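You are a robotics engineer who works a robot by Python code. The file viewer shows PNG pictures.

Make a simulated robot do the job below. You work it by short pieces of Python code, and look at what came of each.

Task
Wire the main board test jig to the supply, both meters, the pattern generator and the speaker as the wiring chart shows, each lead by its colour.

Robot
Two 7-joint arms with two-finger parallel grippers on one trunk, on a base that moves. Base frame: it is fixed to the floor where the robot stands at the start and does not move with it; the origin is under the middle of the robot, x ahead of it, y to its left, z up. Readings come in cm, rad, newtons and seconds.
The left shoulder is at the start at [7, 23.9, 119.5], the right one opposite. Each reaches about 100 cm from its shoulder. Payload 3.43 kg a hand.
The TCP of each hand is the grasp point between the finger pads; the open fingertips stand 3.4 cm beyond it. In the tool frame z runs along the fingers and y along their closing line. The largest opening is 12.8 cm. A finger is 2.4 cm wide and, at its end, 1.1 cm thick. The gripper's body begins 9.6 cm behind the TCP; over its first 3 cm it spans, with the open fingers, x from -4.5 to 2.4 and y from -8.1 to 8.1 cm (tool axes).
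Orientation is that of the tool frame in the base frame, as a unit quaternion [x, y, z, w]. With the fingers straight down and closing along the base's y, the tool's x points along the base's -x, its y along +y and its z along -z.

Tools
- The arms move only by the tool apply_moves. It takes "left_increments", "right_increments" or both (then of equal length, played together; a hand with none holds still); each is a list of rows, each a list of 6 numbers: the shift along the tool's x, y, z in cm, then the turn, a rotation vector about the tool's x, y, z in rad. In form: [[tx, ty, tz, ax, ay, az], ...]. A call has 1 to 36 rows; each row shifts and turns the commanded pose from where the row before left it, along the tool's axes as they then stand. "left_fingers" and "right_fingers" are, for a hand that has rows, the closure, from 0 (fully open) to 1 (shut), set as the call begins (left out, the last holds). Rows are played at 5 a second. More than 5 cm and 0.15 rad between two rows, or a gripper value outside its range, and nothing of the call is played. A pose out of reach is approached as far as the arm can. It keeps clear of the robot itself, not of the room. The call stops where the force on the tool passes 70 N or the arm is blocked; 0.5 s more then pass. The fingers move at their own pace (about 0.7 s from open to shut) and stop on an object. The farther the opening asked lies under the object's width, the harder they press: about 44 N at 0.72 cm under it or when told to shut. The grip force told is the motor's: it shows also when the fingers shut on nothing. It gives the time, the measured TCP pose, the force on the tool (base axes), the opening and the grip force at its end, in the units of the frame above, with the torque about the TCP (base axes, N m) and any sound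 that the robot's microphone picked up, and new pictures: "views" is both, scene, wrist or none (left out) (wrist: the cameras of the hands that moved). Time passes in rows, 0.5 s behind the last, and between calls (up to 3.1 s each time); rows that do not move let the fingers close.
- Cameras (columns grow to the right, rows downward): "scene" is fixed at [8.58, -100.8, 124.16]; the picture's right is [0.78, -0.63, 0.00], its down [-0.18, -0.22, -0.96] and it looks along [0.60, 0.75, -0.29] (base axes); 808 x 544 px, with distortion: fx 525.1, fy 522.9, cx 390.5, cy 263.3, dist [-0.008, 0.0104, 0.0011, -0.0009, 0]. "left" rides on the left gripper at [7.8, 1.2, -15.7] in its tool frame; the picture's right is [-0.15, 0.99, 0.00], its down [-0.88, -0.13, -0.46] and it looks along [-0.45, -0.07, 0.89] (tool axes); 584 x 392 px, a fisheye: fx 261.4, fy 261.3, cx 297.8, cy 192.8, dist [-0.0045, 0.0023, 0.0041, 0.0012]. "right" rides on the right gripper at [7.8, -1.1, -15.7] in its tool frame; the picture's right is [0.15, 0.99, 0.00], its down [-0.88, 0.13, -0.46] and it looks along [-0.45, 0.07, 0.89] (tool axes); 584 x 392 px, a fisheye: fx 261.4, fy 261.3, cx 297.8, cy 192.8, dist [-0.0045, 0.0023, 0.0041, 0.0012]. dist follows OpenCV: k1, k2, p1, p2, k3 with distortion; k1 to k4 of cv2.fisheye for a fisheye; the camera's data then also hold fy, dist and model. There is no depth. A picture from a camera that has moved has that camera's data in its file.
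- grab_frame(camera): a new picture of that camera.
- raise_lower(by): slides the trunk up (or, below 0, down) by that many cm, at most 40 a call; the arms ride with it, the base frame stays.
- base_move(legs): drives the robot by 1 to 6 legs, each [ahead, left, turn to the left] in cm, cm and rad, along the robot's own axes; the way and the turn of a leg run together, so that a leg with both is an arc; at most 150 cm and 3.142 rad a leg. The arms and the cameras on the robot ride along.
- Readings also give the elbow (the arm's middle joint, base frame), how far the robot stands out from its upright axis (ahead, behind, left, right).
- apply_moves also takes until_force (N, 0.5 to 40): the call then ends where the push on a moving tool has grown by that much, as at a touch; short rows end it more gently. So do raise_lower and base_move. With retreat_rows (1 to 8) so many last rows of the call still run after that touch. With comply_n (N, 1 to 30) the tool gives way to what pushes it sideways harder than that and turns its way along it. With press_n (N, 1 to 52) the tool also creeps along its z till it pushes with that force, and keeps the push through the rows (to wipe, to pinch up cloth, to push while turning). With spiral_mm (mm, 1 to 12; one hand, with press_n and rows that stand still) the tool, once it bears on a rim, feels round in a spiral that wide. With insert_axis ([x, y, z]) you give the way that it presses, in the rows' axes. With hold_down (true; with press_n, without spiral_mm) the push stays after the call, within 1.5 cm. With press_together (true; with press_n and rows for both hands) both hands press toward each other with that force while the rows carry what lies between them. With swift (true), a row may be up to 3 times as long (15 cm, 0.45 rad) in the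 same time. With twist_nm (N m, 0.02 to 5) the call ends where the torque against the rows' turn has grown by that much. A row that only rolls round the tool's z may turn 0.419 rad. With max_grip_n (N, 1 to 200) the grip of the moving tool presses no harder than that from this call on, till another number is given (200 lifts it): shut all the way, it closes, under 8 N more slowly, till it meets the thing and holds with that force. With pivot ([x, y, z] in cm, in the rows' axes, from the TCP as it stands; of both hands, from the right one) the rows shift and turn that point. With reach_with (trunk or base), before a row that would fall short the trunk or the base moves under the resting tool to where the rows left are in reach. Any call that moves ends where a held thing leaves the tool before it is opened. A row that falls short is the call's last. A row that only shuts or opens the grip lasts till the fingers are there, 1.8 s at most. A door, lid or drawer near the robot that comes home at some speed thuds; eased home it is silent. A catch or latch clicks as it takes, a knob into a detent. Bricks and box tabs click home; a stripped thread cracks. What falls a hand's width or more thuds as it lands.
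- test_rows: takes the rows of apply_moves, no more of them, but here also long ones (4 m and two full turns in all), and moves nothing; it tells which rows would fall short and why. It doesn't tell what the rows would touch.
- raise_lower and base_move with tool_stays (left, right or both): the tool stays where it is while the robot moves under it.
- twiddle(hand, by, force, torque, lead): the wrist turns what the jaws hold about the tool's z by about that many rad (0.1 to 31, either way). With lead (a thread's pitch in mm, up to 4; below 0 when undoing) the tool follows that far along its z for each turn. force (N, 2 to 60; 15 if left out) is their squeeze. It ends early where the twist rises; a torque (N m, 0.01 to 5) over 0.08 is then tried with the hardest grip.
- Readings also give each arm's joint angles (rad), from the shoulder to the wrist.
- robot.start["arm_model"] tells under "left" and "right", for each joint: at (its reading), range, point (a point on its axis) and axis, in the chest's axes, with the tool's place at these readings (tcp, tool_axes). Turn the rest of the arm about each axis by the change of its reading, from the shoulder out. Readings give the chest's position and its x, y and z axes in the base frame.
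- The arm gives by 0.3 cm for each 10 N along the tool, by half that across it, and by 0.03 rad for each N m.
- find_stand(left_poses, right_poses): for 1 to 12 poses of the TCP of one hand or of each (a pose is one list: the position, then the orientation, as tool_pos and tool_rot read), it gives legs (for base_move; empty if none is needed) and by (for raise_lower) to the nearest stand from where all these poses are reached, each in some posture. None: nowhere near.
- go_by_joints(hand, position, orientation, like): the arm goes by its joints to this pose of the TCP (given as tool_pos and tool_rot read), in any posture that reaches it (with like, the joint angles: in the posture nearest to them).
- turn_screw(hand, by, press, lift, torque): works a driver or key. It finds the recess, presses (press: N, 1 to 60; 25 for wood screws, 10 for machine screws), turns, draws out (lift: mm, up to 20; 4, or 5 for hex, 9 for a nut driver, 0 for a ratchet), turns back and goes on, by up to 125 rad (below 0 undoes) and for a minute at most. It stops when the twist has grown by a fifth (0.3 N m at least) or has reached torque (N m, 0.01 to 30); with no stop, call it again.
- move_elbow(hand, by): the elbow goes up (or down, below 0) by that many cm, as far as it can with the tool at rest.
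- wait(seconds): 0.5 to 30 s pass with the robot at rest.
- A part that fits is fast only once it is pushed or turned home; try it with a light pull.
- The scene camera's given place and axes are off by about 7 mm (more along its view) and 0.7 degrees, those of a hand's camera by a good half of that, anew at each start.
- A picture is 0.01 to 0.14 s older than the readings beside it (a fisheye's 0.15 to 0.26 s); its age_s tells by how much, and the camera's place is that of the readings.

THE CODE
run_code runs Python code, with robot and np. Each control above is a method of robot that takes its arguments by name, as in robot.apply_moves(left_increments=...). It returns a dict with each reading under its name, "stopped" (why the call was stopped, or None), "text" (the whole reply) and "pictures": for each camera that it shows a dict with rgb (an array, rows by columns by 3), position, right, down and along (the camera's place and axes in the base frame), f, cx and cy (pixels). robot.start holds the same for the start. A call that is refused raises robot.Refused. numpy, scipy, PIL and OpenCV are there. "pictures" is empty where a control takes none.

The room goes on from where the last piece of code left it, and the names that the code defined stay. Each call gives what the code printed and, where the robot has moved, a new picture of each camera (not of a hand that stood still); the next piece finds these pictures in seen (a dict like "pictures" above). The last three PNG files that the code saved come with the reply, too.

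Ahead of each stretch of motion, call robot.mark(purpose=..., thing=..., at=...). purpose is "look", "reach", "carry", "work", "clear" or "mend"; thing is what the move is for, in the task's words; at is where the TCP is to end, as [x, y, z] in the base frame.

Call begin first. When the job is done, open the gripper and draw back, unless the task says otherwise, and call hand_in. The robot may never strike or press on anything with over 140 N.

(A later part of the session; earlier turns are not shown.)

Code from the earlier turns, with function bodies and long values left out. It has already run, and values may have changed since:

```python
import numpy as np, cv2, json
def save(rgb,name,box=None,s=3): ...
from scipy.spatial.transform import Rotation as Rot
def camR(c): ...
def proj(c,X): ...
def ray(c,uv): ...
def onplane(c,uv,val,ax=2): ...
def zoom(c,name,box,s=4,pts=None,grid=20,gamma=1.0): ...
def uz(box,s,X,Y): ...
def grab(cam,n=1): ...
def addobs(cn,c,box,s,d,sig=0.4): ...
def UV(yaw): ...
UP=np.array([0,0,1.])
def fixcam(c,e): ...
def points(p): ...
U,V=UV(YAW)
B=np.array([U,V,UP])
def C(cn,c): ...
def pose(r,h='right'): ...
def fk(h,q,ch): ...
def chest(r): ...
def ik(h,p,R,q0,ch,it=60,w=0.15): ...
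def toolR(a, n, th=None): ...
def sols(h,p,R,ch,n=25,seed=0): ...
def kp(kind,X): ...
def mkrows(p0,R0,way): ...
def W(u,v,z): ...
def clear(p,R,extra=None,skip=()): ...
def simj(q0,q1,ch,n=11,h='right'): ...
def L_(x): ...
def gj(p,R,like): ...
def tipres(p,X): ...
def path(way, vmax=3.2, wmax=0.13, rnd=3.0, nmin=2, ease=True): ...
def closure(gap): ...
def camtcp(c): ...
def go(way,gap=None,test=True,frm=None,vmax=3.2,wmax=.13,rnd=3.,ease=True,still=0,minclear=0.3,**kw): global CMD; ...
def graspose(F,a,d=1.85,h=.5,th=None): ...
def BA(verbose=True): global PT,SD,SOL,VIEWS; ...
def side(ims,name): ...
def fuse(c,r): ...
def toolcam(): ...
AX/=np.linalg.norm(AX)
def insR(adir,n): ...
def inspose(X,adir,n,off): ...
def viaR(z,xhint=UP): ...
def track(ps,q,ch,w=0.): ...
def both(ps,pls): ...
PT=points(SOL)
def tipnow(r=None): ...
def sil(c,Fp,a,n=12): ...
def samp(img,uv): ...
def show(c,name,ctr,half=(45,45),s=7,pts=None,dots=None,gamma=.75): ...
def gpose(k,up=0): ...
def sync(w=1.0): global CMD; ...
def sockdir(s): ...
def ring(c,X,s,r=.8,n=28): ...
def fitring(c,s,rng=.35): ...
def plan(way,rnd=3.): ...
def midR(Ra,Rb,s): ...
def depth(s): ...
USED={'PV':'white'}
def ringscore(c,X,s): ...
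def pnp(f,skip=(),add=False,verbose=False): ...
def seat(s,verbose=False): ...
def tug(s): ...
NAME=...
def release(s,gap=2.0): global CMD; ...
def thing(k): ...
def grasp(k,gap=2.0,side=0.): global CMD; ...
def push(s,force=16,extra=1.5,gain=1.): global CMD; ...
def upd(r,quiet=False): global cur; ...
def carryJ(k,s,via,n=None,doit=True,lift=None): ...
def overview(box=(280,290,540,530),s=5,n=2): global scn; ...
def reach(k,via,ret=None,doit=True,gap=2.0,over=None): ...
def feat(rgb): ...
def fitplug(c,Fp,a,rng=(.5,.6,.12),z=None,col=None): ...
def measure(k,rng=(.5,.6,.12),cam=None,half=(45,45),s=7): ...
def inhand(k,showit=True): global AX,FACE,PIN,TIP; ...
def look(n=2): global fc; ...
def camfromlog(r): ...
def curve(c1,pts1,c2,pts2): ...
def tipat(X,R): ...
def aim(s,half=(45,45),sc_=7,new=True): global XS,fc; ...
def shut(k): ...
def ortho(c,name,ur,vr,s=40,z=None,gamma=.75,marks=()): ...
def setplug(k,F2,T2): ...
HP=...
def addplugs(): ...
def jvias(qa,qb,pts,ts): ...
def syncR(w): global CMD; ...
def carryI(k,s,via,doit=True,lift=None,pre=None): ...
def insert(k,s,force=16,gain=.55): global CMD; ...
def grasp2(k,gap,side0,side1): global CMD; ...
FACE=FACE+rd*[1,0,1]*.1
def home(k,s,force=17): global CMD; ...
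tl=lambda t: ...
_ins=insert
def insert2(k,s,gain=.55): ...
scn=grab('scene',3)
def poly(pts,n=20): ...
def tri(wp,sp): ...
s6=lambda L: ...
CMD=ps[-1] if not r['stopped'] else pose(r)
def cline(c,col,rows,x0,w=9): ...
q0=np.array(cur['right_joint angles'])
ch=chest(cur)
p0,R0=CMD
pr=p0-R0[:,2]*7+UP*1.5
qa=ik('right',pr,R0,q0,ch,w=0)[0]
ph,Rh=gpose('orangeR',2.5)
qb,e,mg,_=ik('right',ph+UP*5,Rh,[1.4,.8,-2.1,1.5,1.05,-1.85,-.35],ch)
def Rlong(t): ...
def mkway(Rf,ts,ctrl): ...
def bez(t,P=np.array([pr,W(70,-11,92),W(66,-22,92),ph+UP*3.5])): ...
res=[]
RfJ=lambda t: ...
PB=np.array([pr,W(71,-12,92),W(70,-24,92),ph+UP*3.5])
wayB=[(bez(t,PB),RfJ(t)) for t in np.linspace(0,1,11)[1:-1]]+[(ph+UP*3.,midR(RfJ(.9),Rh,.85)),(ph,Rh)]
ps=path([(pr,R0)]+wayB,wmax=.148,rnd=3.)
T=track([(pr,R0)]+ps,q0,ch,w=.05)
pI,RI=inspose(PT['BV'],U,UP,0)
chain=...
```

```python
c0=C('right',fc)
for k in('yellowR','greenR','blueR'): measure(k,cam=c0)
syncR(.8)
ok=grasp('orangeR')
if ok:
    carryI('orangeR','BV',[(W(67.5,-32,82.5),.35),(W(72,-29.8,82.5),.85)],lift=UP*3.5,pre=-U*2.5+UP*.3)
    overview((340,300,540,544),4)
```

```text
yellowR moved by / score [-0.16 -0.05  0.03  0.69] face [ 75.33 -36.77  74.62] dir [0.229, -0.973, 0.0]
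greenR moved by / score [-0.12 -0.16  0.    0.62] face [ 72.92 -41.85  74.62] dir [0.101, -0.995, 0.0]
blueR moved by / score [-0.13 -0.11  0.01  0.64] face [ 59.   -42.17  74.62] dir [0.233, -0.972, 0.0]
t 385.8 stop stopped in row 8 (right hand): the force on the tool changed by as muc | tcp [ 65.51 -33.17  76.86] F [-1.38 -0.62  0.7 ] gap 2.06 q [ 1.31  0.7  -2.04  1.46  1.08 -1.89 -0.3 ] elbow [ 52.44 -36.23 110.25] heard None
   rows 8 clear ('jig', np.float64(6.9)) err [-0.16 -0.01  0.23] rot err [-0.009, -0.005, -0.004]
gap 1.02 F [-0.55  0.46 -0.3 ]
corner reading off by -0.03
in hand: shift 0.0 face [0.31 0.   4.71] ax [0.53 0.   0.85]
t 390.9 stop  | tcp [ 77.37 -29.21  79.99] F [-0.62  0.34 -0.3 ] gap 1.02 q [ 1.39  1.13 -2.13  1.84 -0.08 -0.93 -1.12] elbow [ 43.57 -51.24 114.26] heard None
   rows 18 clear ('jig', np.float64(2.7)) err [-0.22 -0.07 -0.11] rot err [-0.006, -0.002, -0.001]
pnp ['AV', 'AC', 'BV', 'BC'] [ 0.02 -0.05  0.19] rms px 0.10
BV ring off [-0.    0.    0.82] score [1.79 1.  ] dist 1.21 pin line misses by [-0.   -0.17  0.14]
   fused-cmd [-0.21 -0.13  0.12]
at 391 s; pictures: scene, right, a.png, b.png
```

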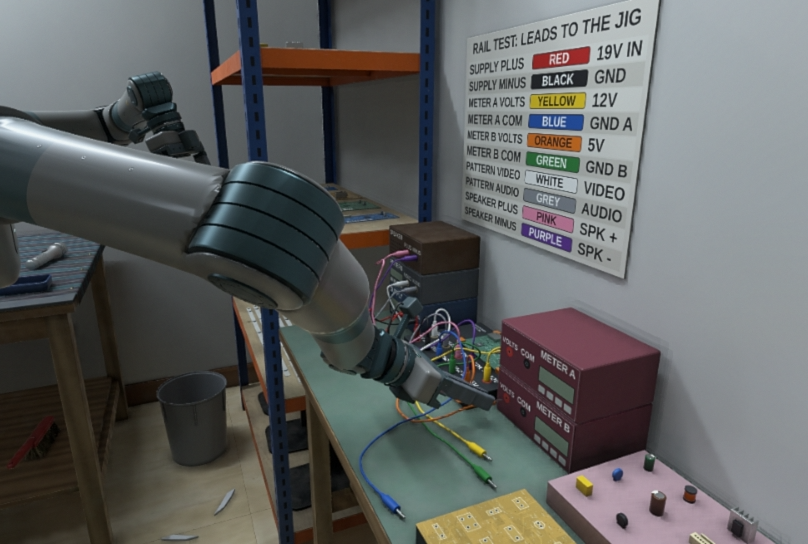

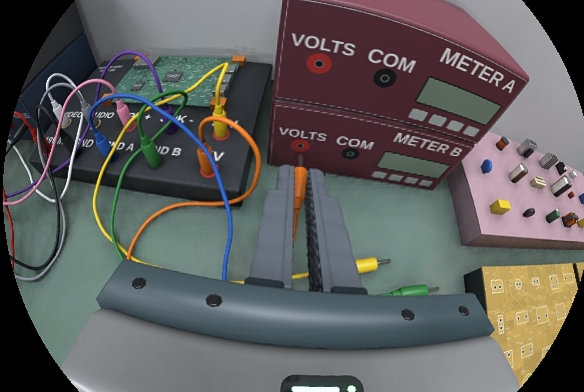

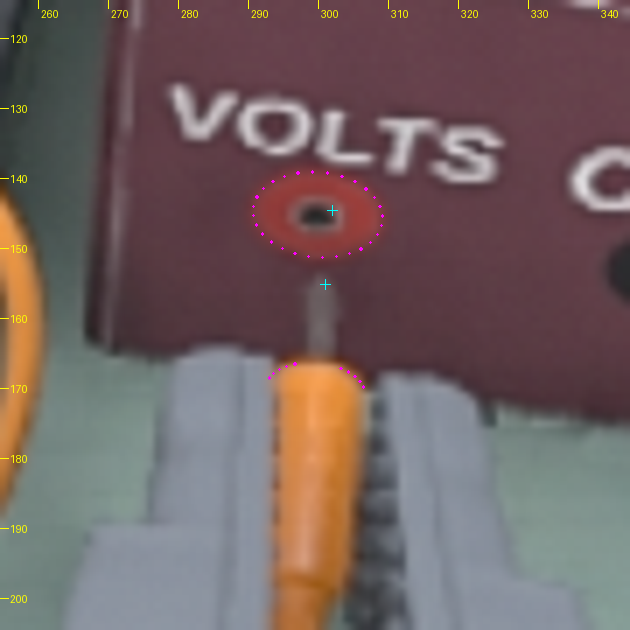

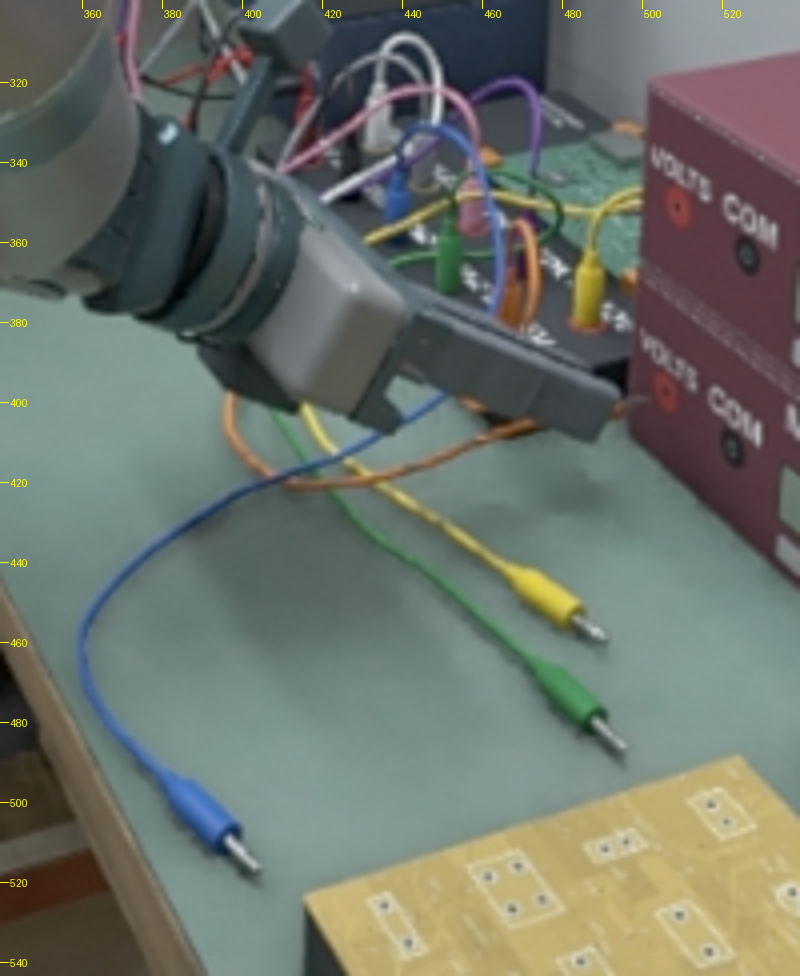

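```python
ok=insert2('orangeR','BV',gain=.6);print(ok)
if ok:
    release('BV')
    overview((340,300,540,544),4)
    ortho(C('scene',scn),'c.png',(56,86),(-47,-10),s=26,marks=('yellowR','greenR','blueR'))
```

```text
press 6.3 s:  it sank and bears again, or is held from two sides; the com | heard snap went [ 0.88 -0.01  0.05] depth 1.42 of 1.60 F [-4.45  0.25  0.9 ] gap 1.06
pnp: only ['AV', 'AC']
BV face gap 0.18 [-0.18  0.05 -0.17]
NOT HOME
push: stopped in row 7 (righ heard None depth 1.49 of 1.60 F [-4.45 -1.52  3.2 ]
pnp: only ['AV', 'AC']
BV face gap 0.11 [-0.11  0.02 -0.17]
False
at 400 s; pictures: scene, right, a.png
```

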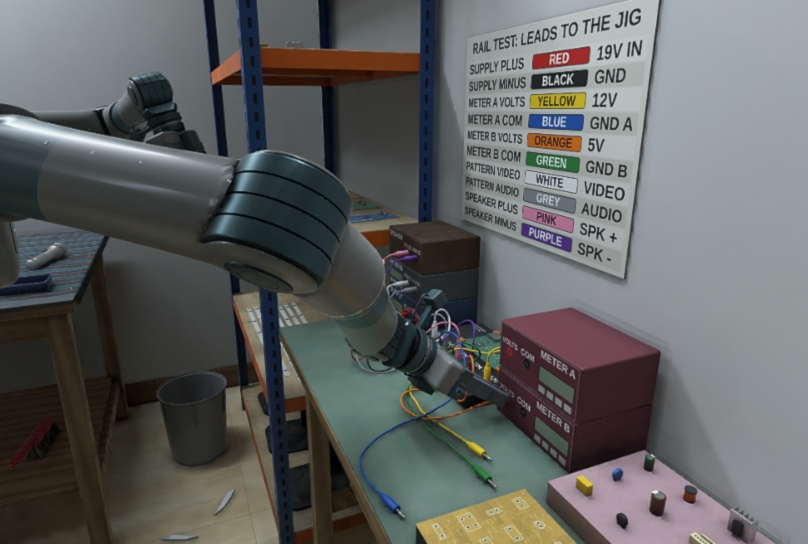

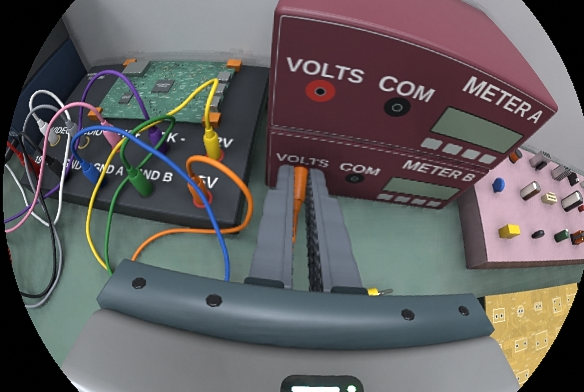

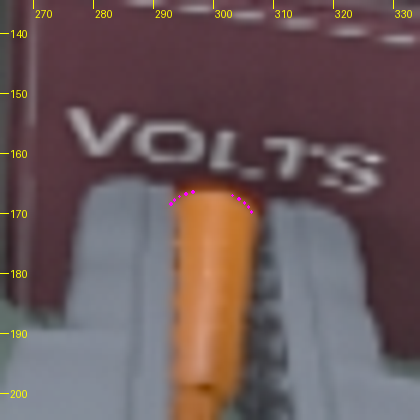

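```python
tug('BV');USED['BV']='orange';addplugs()
```

```text
pull: from 4.5 no stop now -6.0 heard None
BV face gap -0.03 [ 0.03  0.03 -0.11]
at 402 s; pictures: scene
```

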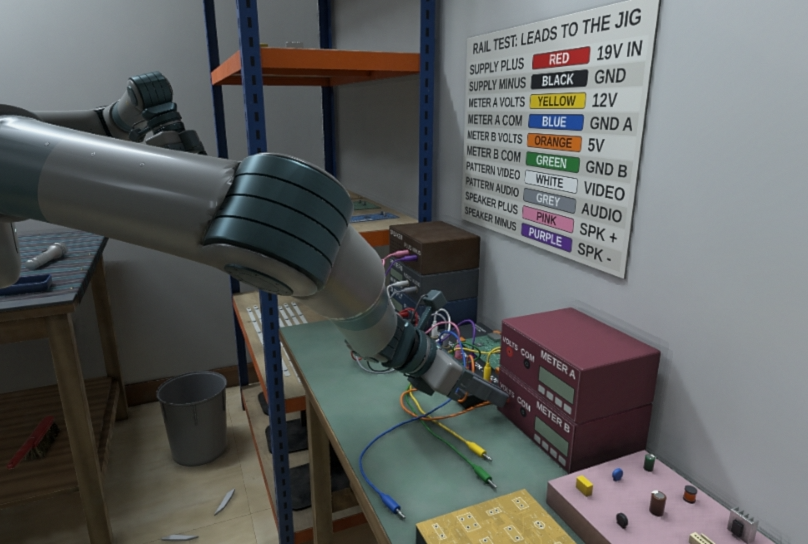

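```python
look(4); print(seat('BV'),depth('BV'))
show(C('right',fc),'a.png',(300,170),half=(35,35),s=8,dots=np.r_[ring(C('right',fc),PT['BV'],'BV')[0],sil(toolcam(),FACE,AX)[0][-10:]])
scn=grab('scene',4);zoom(scn,'b.png',(480,375,530,420),18,gamma=.55)
print(proj(C('scene',scn),[PT['BV'],PT['BV']-U*.3]))
```

```text
BV face gap -0.03 [ 0.03  0.03 -0.11]
-0.0330908764387809 1.473789939991822
[[505.95 397.49]
 [504.42 397.85]]
at 402 s; pictures: a.png, b.png
```

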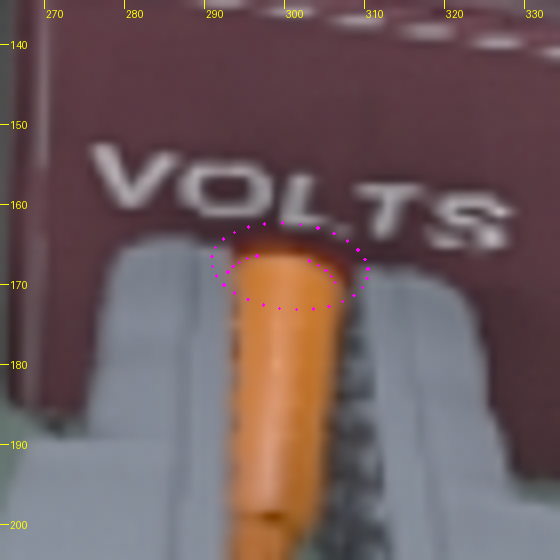

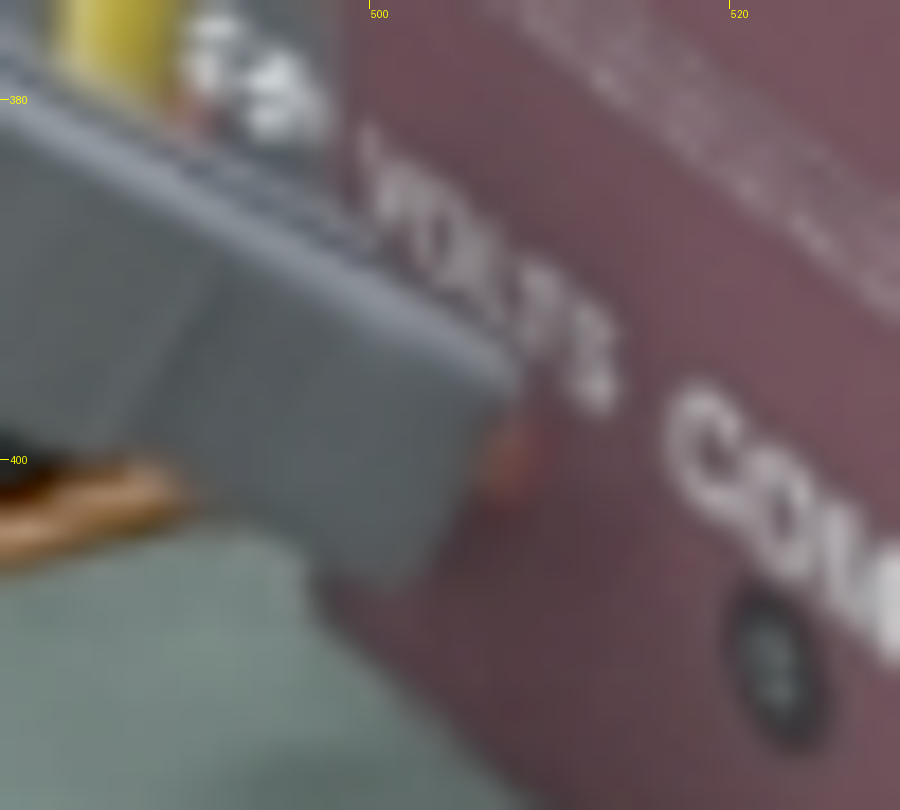

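```python
release('BV')
overview((340,300,540,544),4)
ortho(C('scene',scn),'c.png',(56,86),(-47,-10),s=26,marks=('yellowR','greenR','blueR'))
show(C('right',fc),'a.png',(300,170),half=(35,35),s=8,dots=np.r_[ring(C('right',fc),PT['BV'],'BV')[0],sil(C('right',fc),PT['BV'],U)[0]])
reach('yellowR',via=[(W(73.5,-30.5,85),.5)],ret=W(-3.5,0,3.8),over=UP*3,doit=False)
ph,Rh=gpose('yellowR');print(clear(ph,Rh,skip=('table',)))
X=(ph+HP@Rh.T)@B.T;print(X[np.argsort(-X[:,0])[:12]])
```

```text
released: gap 2.0 F [-0.36 -0.21  0.3 ] None
15 ('met', np.float64(-1.1))
[[ 1.42  1.1  -2.12  1.77  0.04 -0.84 -1.19  0.  ]
 [ 1.45  1.08 -2.08  1.96  0.22 -1.3  -1.1   0.  ]
 [ 1.4   0.92 -1.98  1.84  0.49 -1.7  -0.87  0.  ]
 [ 1.31  0.75 -1.86  1.47  0.74 -1.87 -0.71  0.  ]]
every row is in reach
('plug 5V', np.float64(1.9))
[[ 79.17 -24.71  84.17]
 [ 79.17 -24.71  84.17]
 [ 78.9  -23.56  84.91]
 [ 78.85 -23.37  81.97]
 [ 78.58 -22.21  82.71]
 [ 78.55 -22.07  85.87]
 [ 78.54 -22.03  79.76]
 [ 78.54 -22.03  79.76]
 [ 78.27 -20.87  80.5 ]
 [ 78.23 -20.73  83.66]
 [ 78.22 -20.67  86.77]
 [ 78.22 -20.67  86.77]]
at 404 s; pictures: scene, right, b.png, c.png, a.png
```

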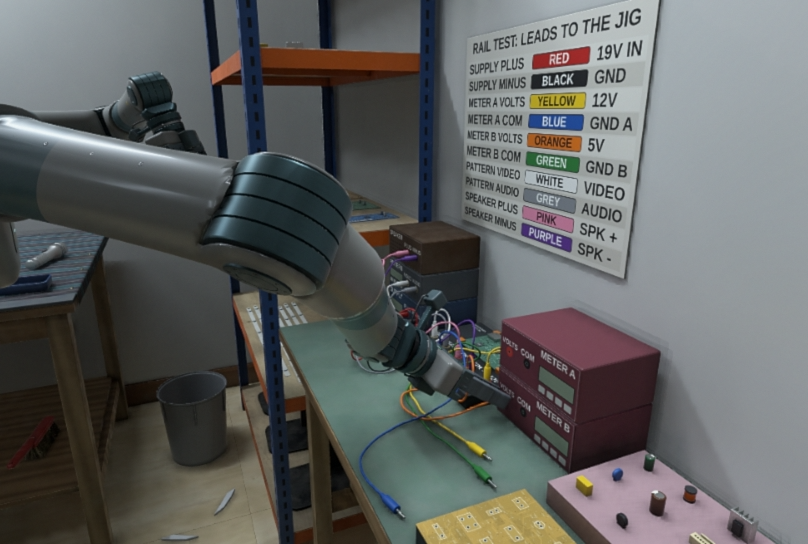

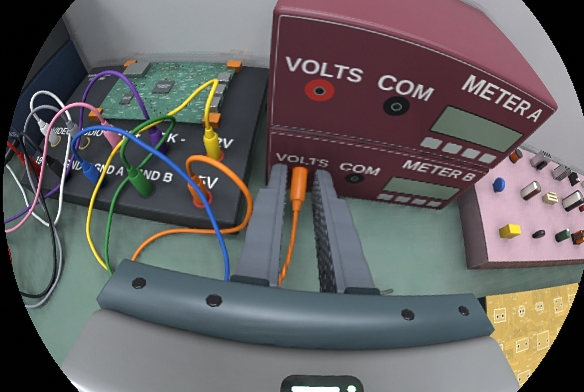

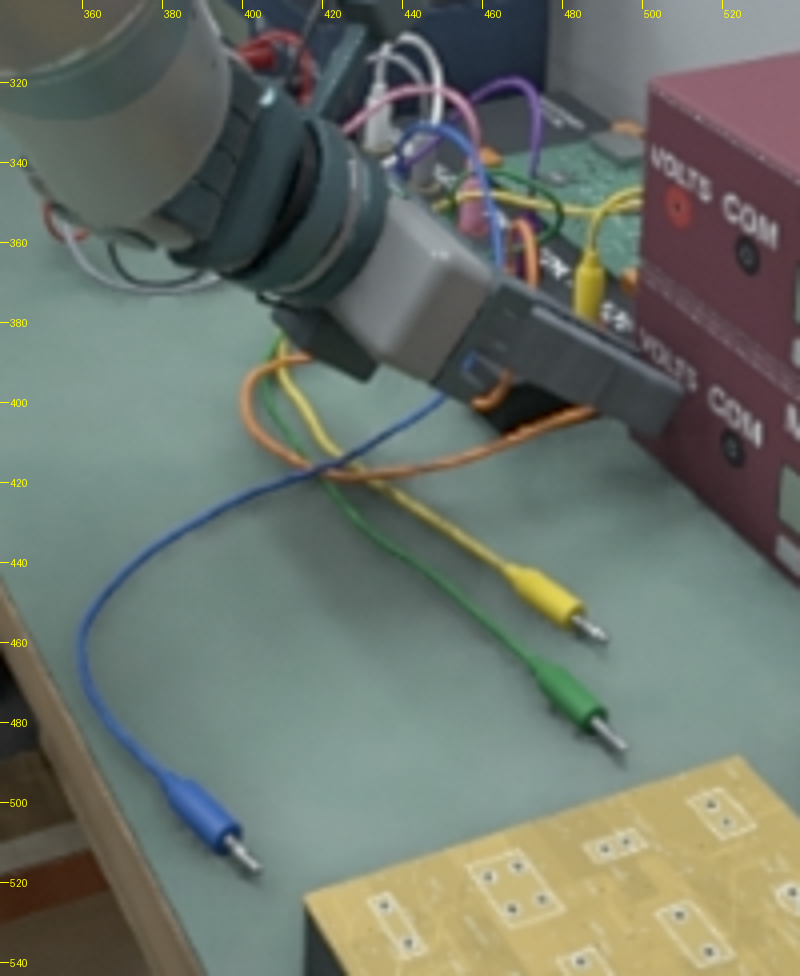

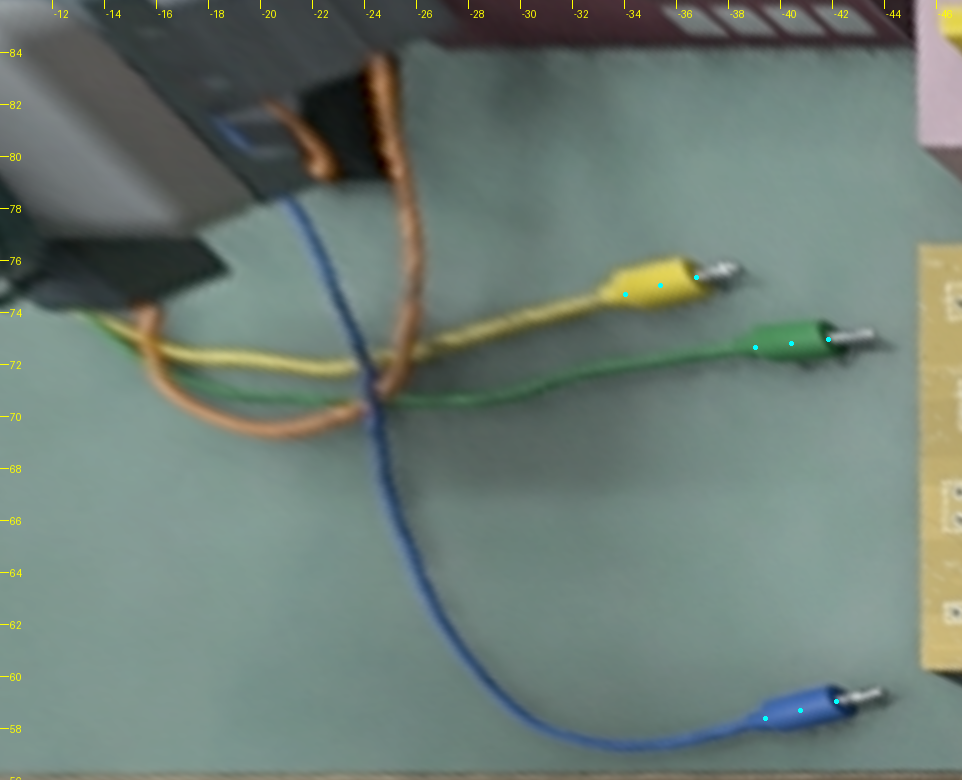

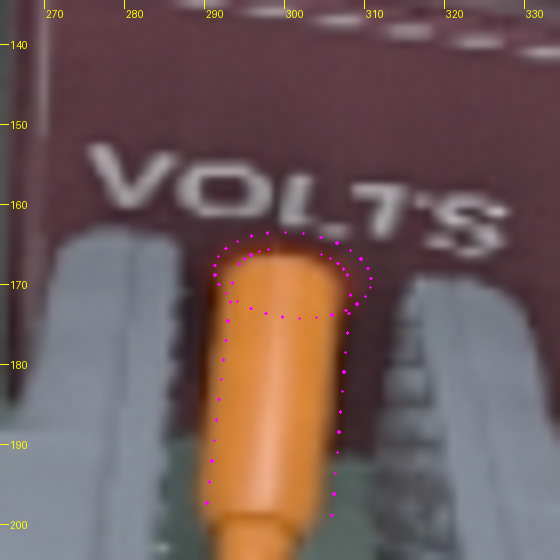

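```python
reach('yellowR',via=[(W(73.5,-30.5,85),.5)],ret=W(-3.5,0,3.8),over=UP*3,gap=1.95)
overview((340,300,540,544),4)
```

```text
t 407.1 stop  | tcp [ 73.87 -32.89  79.28] F [ 0.21  0.69 -0.1 ] gap 2.0 q [ 1.27  0.73 -1.86  1.42  0.76 -1.86 -0.68] elbow [ 51.81 -37.01 109.13] heard None
   rows 15 clear ('met', np.float64(1.1)) err [-0.52 -0.1  -0.1 ] rot err [0.0, 0.019, 0.0]
yellowR moved by / score [-0.1   0.04 -0.06  0.4 ] face [ 75.15 -36.85  74.62] dir [0.166, -0.986, 0.0]
at 407 s; pictures: scene, right, a.png, b.png
```

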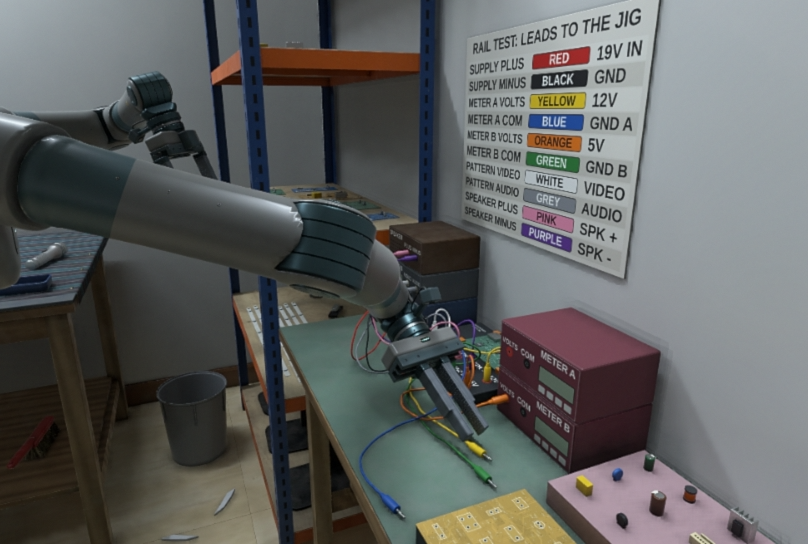

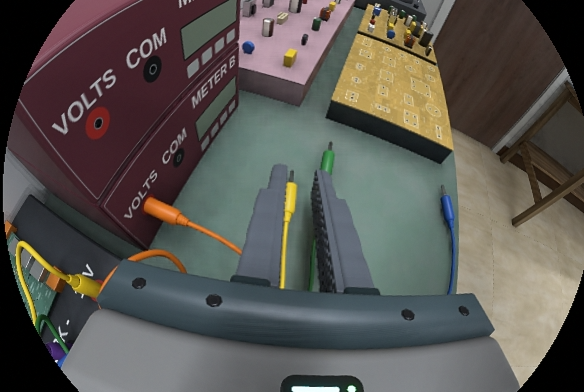

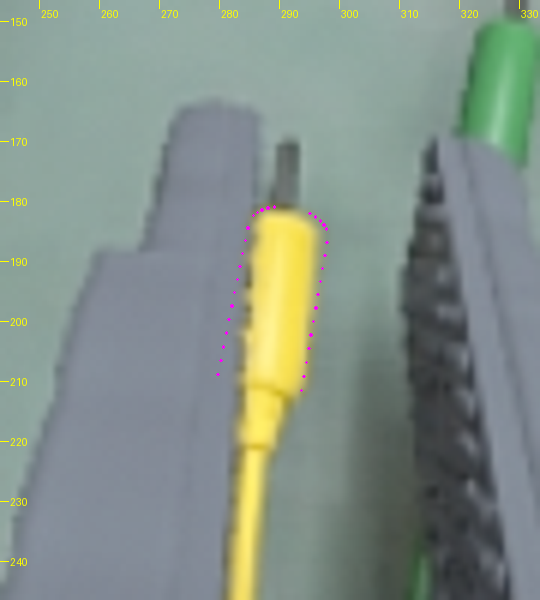

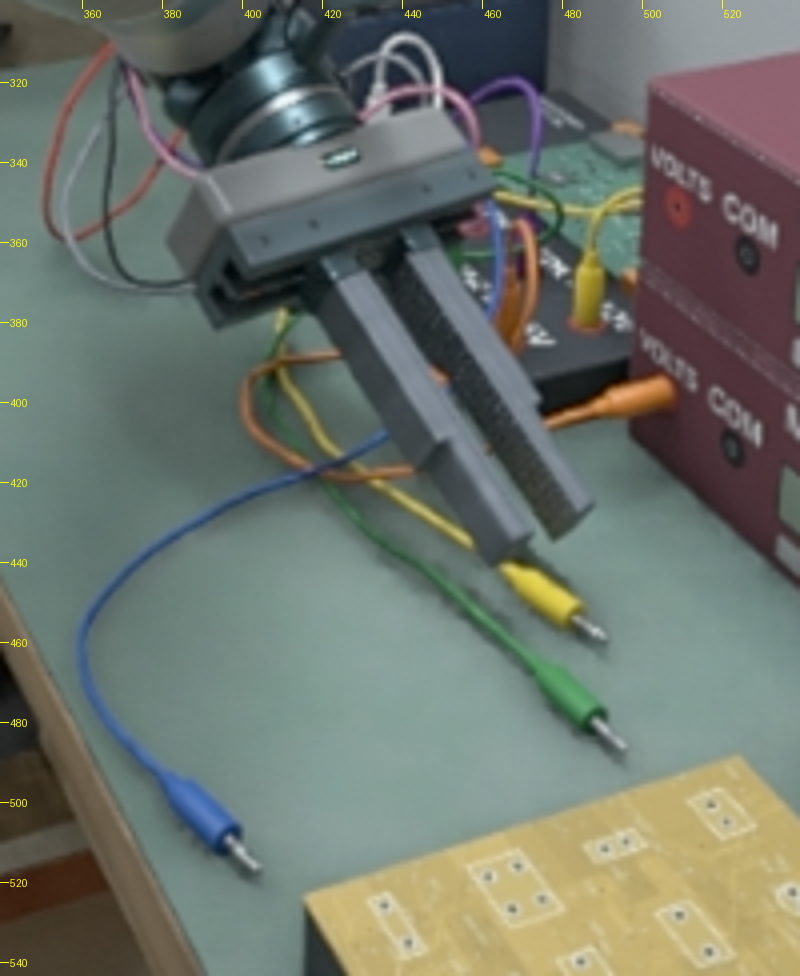

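```python
setplug('yellowR',(75.2,-36.83),(75.2-.215*3,-36.83+.977*3))
syncR(.8)
ok=grasp('yellowR')
if ok:
    carryI('yellowR','AV',[(W(73,-31,84.5),.35),(W(72.8,-29.5,88),.85)],lift=W(-.3,.3,3.5),pre=-U*2.5)
    overview((340,300,540,544),4)
```

```text
t 409.1 stop  | tcp [ 74.01 -32.74  76.85] F [-0.19 -0.78  0.8 ] gap 2.0 q [ 1.23  0.7  -1.85  1.35  0.75 -1.82 -0.66] elbow [ 51.84 -35.75 107.56] heard None
   rows 8 clear ('plug 5V', np.float64(1.8)) err [-0.3   0.09  0.22] rot err [-0.0, 0.002, 0.001]
gap 1.03 F [-0.3   0.33  0.6 ]
corner reading off by 0.02
in hand: shift -0.1 face [0.32 0.   4.69] ax [0.53 0.   0.85]
t 413.4 stop  | tcp [ 77.48 -29.17  88.53] F [0.11 0.34 0.2 ] gap 1.03 q [ 1.59  1.22 -2.15  1.98  0.11 -0.94 -1.3 ] elbow [ 41.31 -53.53 118.52] heard None
   rows 16 clear ('plug 5V', np.float64(2.0)) err [-0.11 -0.05 -0.07] rot err [0.005, 0.001, 0.0]
pnp: only ['AV', 'AC']
AV ring off [0.01 0.19 0.81] score [1.79 1.  ] dist 1.04 pin line misses by [ 0.   -0.2  -0.08]
   fused-cmd [-0.04 -0.01 -0.07]
at 414 s; pictures: scene, right, a.png, b.png
```

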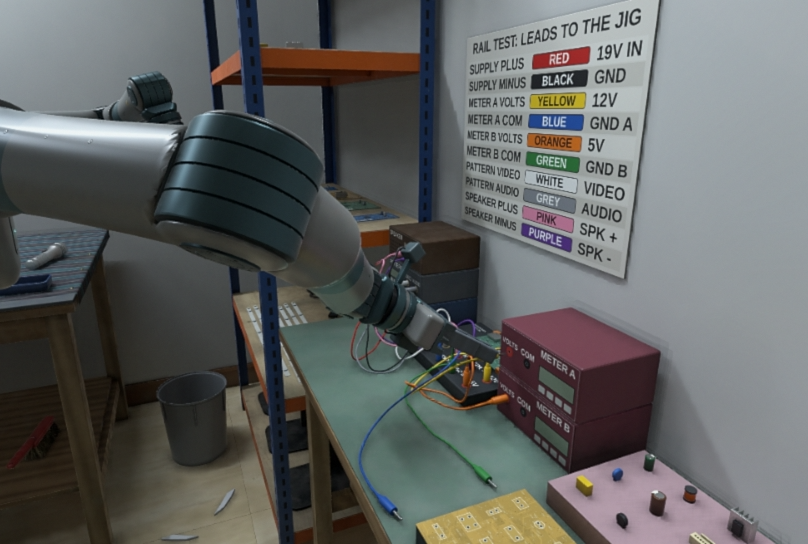

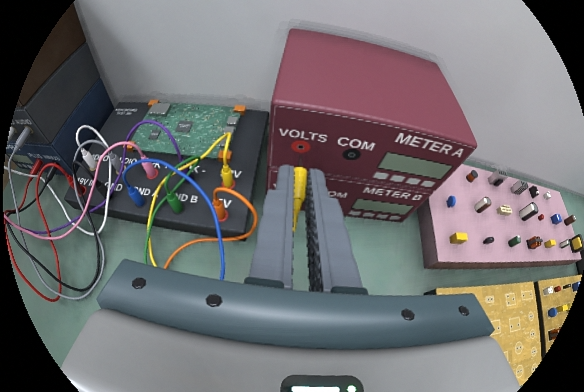

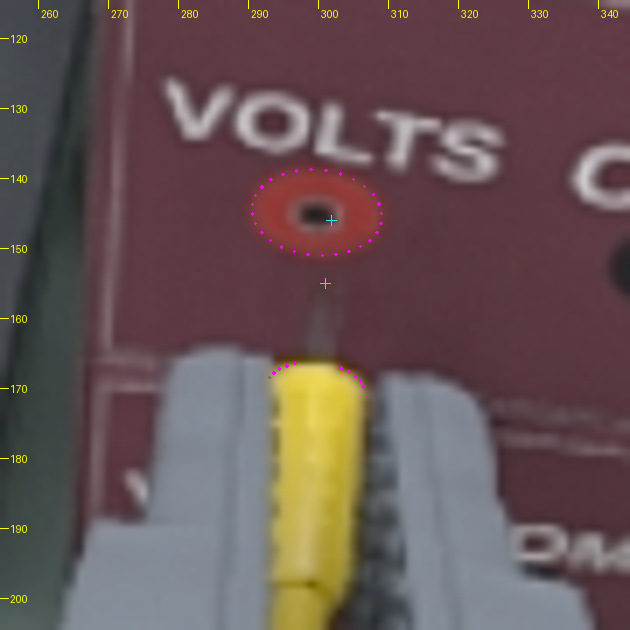

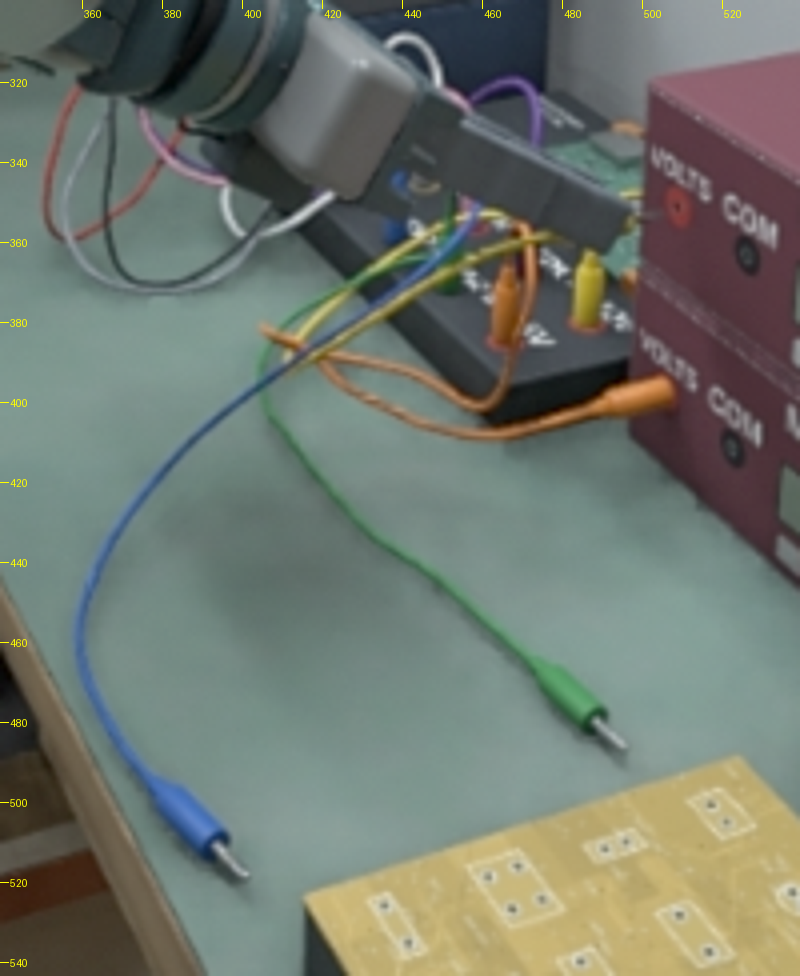

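```python
def tug(s):
    d=sockdir(s);f0=-np.array(cur['right_force'])@d
    robot.mark(purpose='work',thing='light pull on the plug in '+NAME[s],at=L_(CMD[0]))
    n=int(np.clip((max(f0,0)+3)/1.05,4,8))
    r=upd(robot.apply_moves(right_increments=[L_(np.r_[-AX*.06,0,0,0])]*n,until_force=float(np.clip(f0+2.5,2.5,8))),quiet=True);look(1)
    print('pull: from %.1f'%f0,(r['stopped'] or 'no stop')[:20],'now %.1f'%(-np.array(r['right_force'])@d),'heard',r.get('heard'));return seat(s)
def insert3(k,s,gain=.6):
    ok=_ins(k,s,force=18,gain=gain)
    if not ok and cur.get('heard') and depth(s)>PIN-.25:
        tug(s);USED[s]=k[:-1];addplugs();ok=True
    return ok
ok=insert3('yellowR','AV',gain=.65);print(ok)
if ok:
    release('AV')
    overview((340,300,540,544),4)
    ortho(C('scene',scn),'c.png',(54,86),(-47,-10),s=26,marks=('greenR','blueR'))
    show(C('right',fc),'a.png',(300,170),half=(35,35),s=8,dots=np.r_[ring(C('right',fc),PT['AV'],'AV')[0],sil(C('right',fc),PT['AV'],U)[0]])
```

```text
press 4.4 s:  it sank and bears again, or is held from two sides; the com | heard snap went [1.17 0.04 0.12] depth 1.47 of 1.60 F [-5.41 -0.76  1.6 ] gap 1.03
pnp: only []
AV face gap 0.12 [-0.12  0.11  0.02]
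pull: from 5.4 stopped in row 8 (ri now -3.0 heard None
pnp: only []
AV face gap 0.10 [-0.1   0.04 -0.03]
True
released: gap 2.04 F [-0.19 -0.06 -1.2 ] None
at 422 s; pictures: scene, right, b.png, c.png, a.png
```

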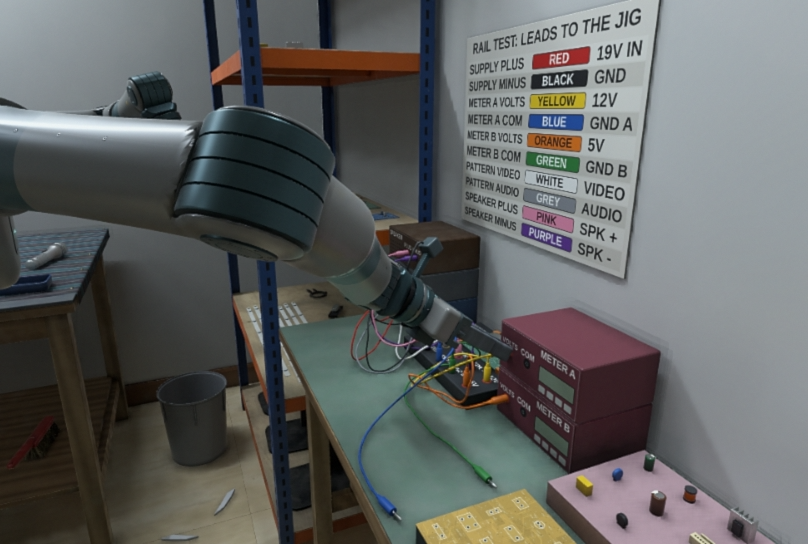

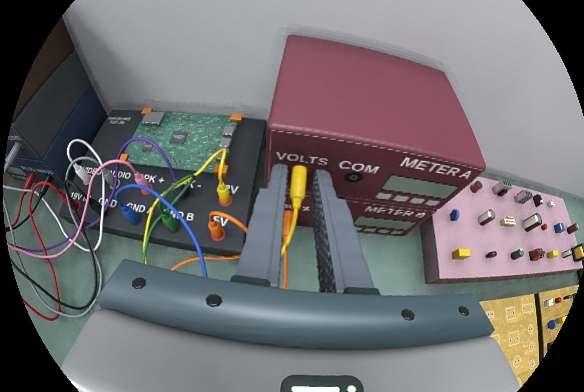

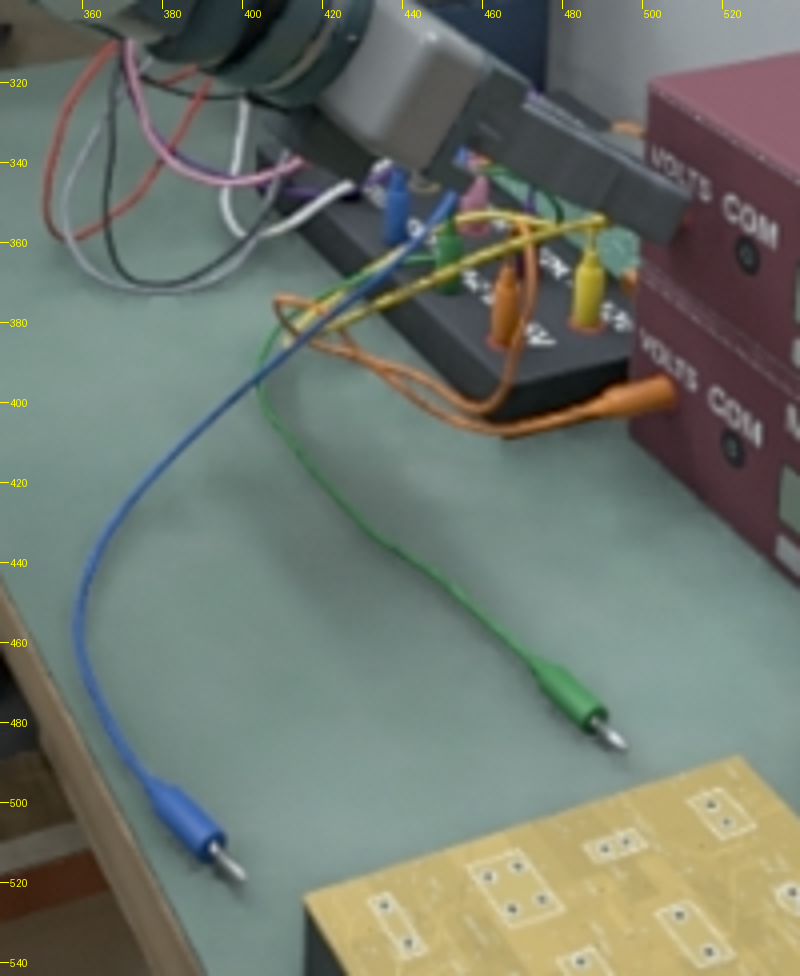

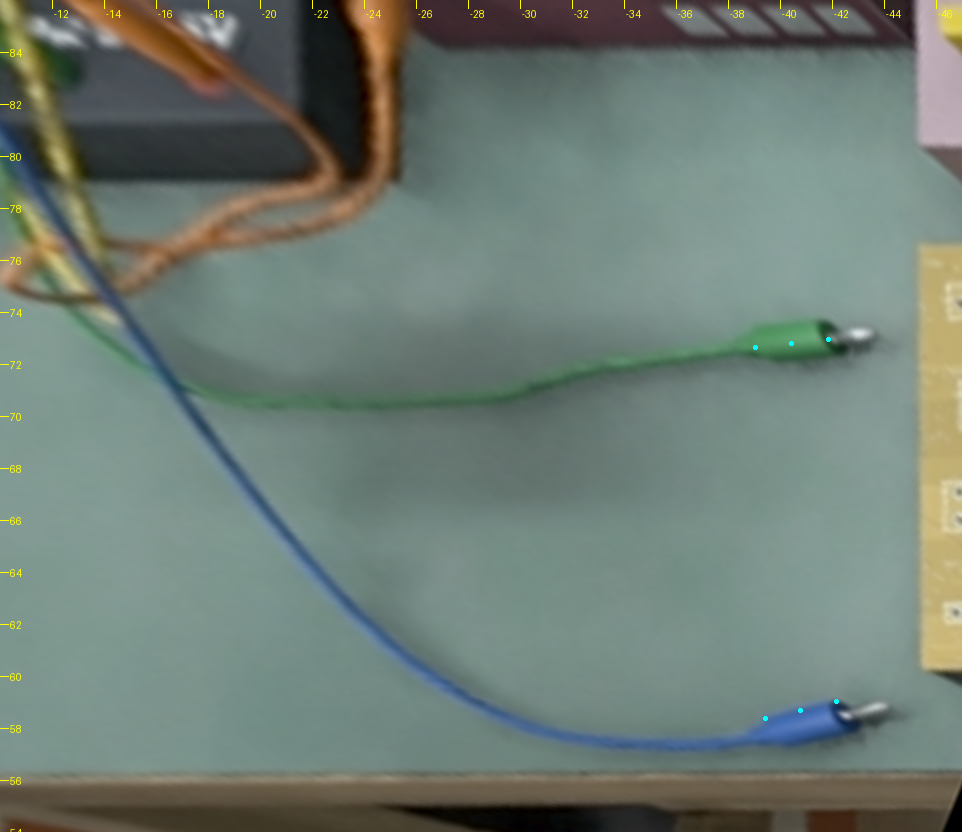

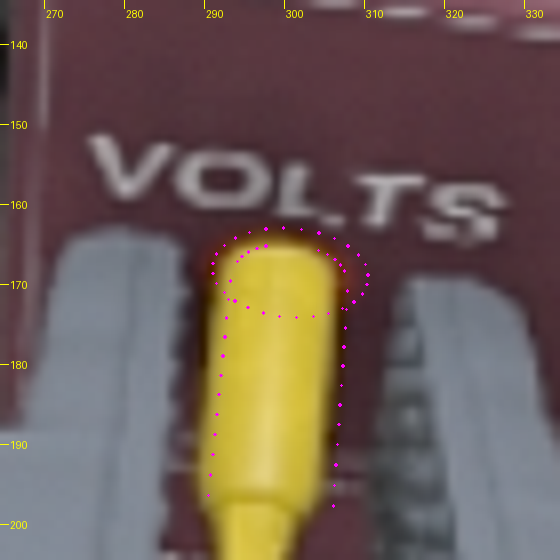

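```python
setplug('blueR',(58.4,-42.2),(57.7,-38.8))
viaB=[(W(68,-32,90),.4),(W(60,-36.5,86),.9)]
reach('blueR',via=viaB,ret=W(-4,0,3.2),over=UP*2.5,doit=False)
pg,Rg=gpose('blueR');ph,Rh=gpose('blueR',2.5)
way=[(CMD[0]+W(-4,0,3.2),CMD[1])]+[(p,midR(CMD[1],Rh,t)) for p,t in viaB]+[(ph+UP*2.5,Rh),(ph,Rh),(pg,Rg)]
print(robot.test_rows(right_increments=mkrows(*CMD,way))['text'])
```

```text
15 ('met', np.float64(-0.8))
[[ 1.62  1.18 -2.14  1.91  0.2  -0.9  -1.36  0.  ]
 [ 1.59  1.18 -2.12  2.17  0.27 -1.44 -1.14  0.  ]
 [ 1.46  1.05 -2.04  2.16  0.51 -1.9  -0.75  0.  ]
 [ 1.36  0.98 -2.06  2.01  0.82 -2.01 -0.33  0.16]]
every row is in reach
every row is in reach
at 422 s; pictures: scene
```

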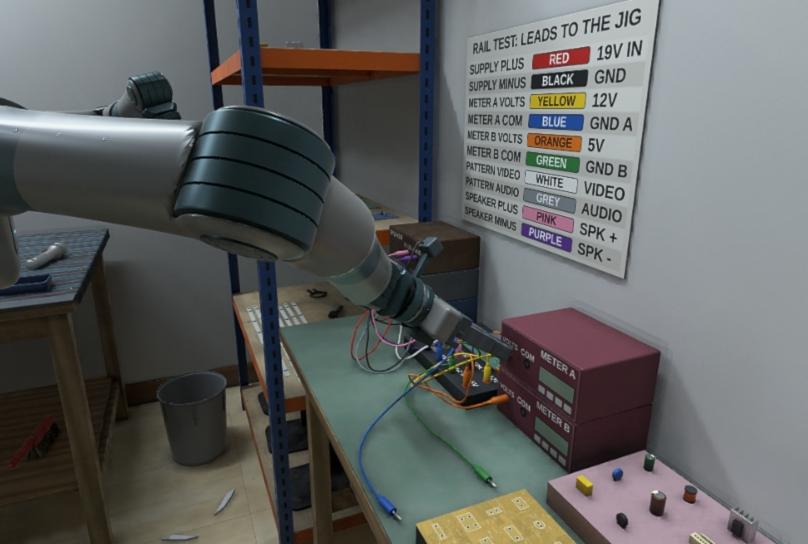

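```python
reach('blueR',via=viaB,ret=W(-4,0,3.2),over=UP*2.5,gap=2.1)
overview((340,300,540,544),4)
```

```text
t 425.9 stop  | tcp [ 57.32 -37.91  79.41] F [ 0.76 -0.09 -0.6 ] gap 2.04 q [ 1.34  0.95 -2.1   1.98  0.84 -1.97 -0.26] elbow [ 47.88 -45.66 112.2 ] heard None
   rows 15 clear ('plug AV', np.float64(1.4)) err [-0.25  0.28  0.03] rot err [0.002, 0.004, -0.001]
blueR moved by / score [-0.04 -0.02  0.01  0.61] face [ 58.37 -42.19  74.62] dir [0.208, -0.978, 0.0]
at 426 s; pictures: scene, right, a.png, b.png
```

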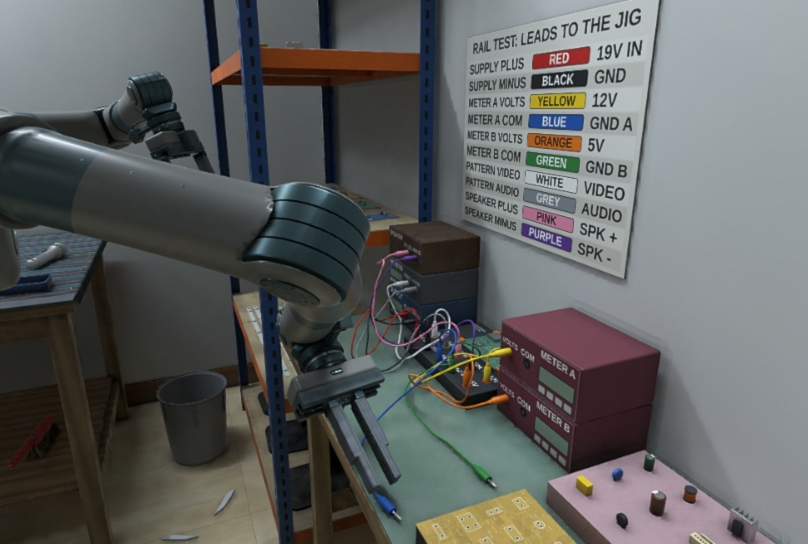

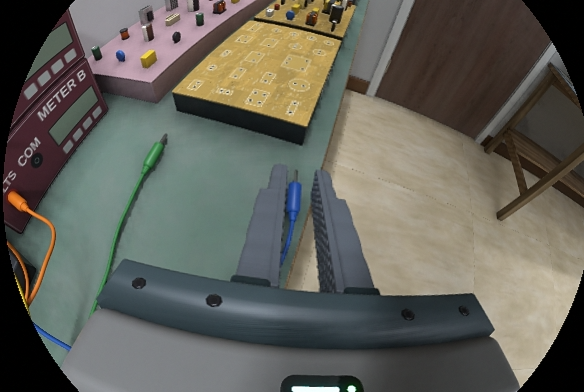

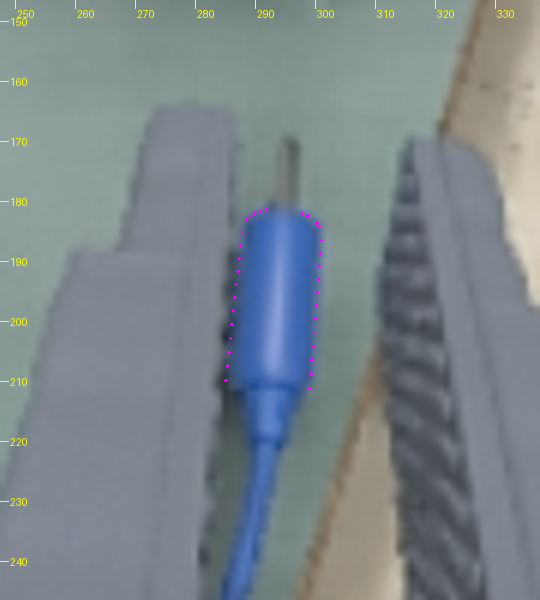

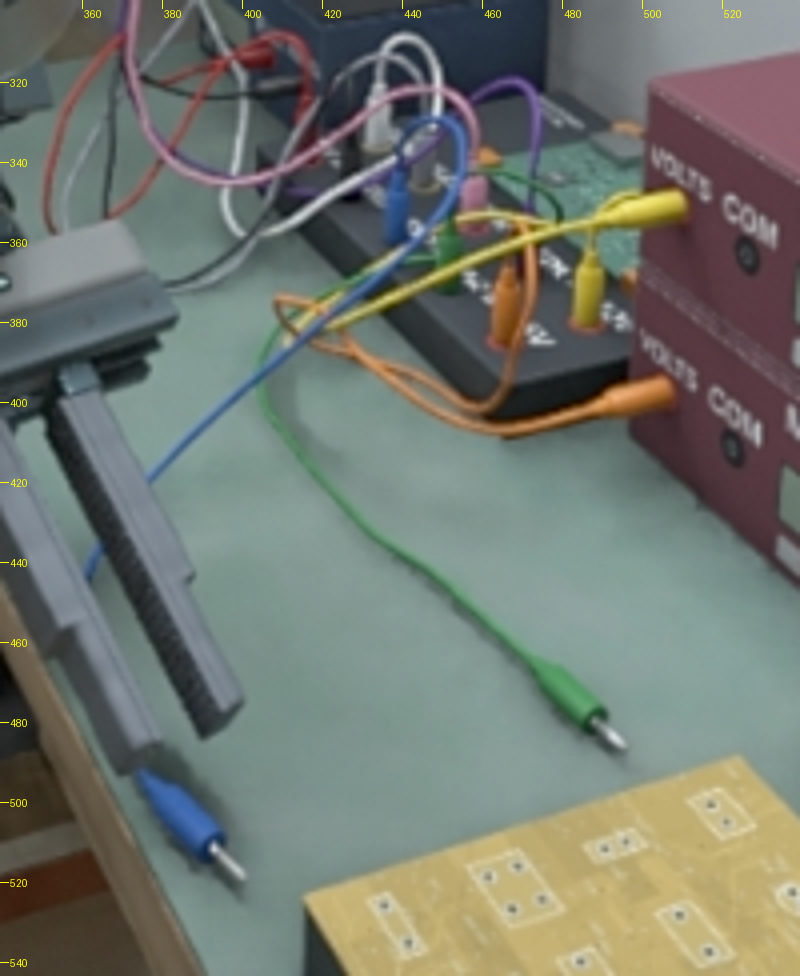

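```python
syncR(.8)
ok=grasp('blueR')
if ok:
    carryI('blueR','AC',[(W(61.5,-36,86),.3),(W(70.5,-34.2,89),.85)],lift=W(.5,.3,4),pre=-U*2.5)
    overview((340,300,540,544),4)
```

```text
t 428.6 stop stopped in row 9 (right hand): the force on the tool changed by as muc | tcp [ 57.54 -38.3   76.88] F [-0.59 -0.49  1.4 ] gap 2.04 q [ 1.29  0.93 -2.11  1.92  0.81 -1.93 -0.25] elbow [ 47.95 -44.63 110.37] heard None
   rows 9 clear ('ybox', np.float64(4.9)) err [ 0.03 -0.11  0.25] rot err [-0.007, -0.002, -0.002]
gap 1.05 F [-0.67  0.85  2.3 ]
corner reading off by 0.05
in hand: shift 0.14 face [0.31 0.   4.7 ] ax [0.53 0.   0.85]
t 434.1 stop  | tcp [ 77.58 -33.93  88.52] F [-0.14 -0.25 -0.5 ] gap 1.05 q [ 1.57  1.32 -2.1   1.94  0.13 -0.83 -1.39] elbow [ 38.   -56.02 117.97] heard None
   rows 17 clear ('plug AV', np.float64(1.9)) err [-0.05 -0.2  -0.09] rot err [-0.001, 0.004, -0.007]
pnp: only ['AC']
ring hidden: using the model
AC ring off [0.  0.  0.8] score [3.12 1.  ] dist 1.03 pin line misses by [-0.   -0.26 -0.11]
   fused-cmd [-0.02 -0.21 -0.07]
at 434 s; pictures: scene, right, a.png, b.png
```

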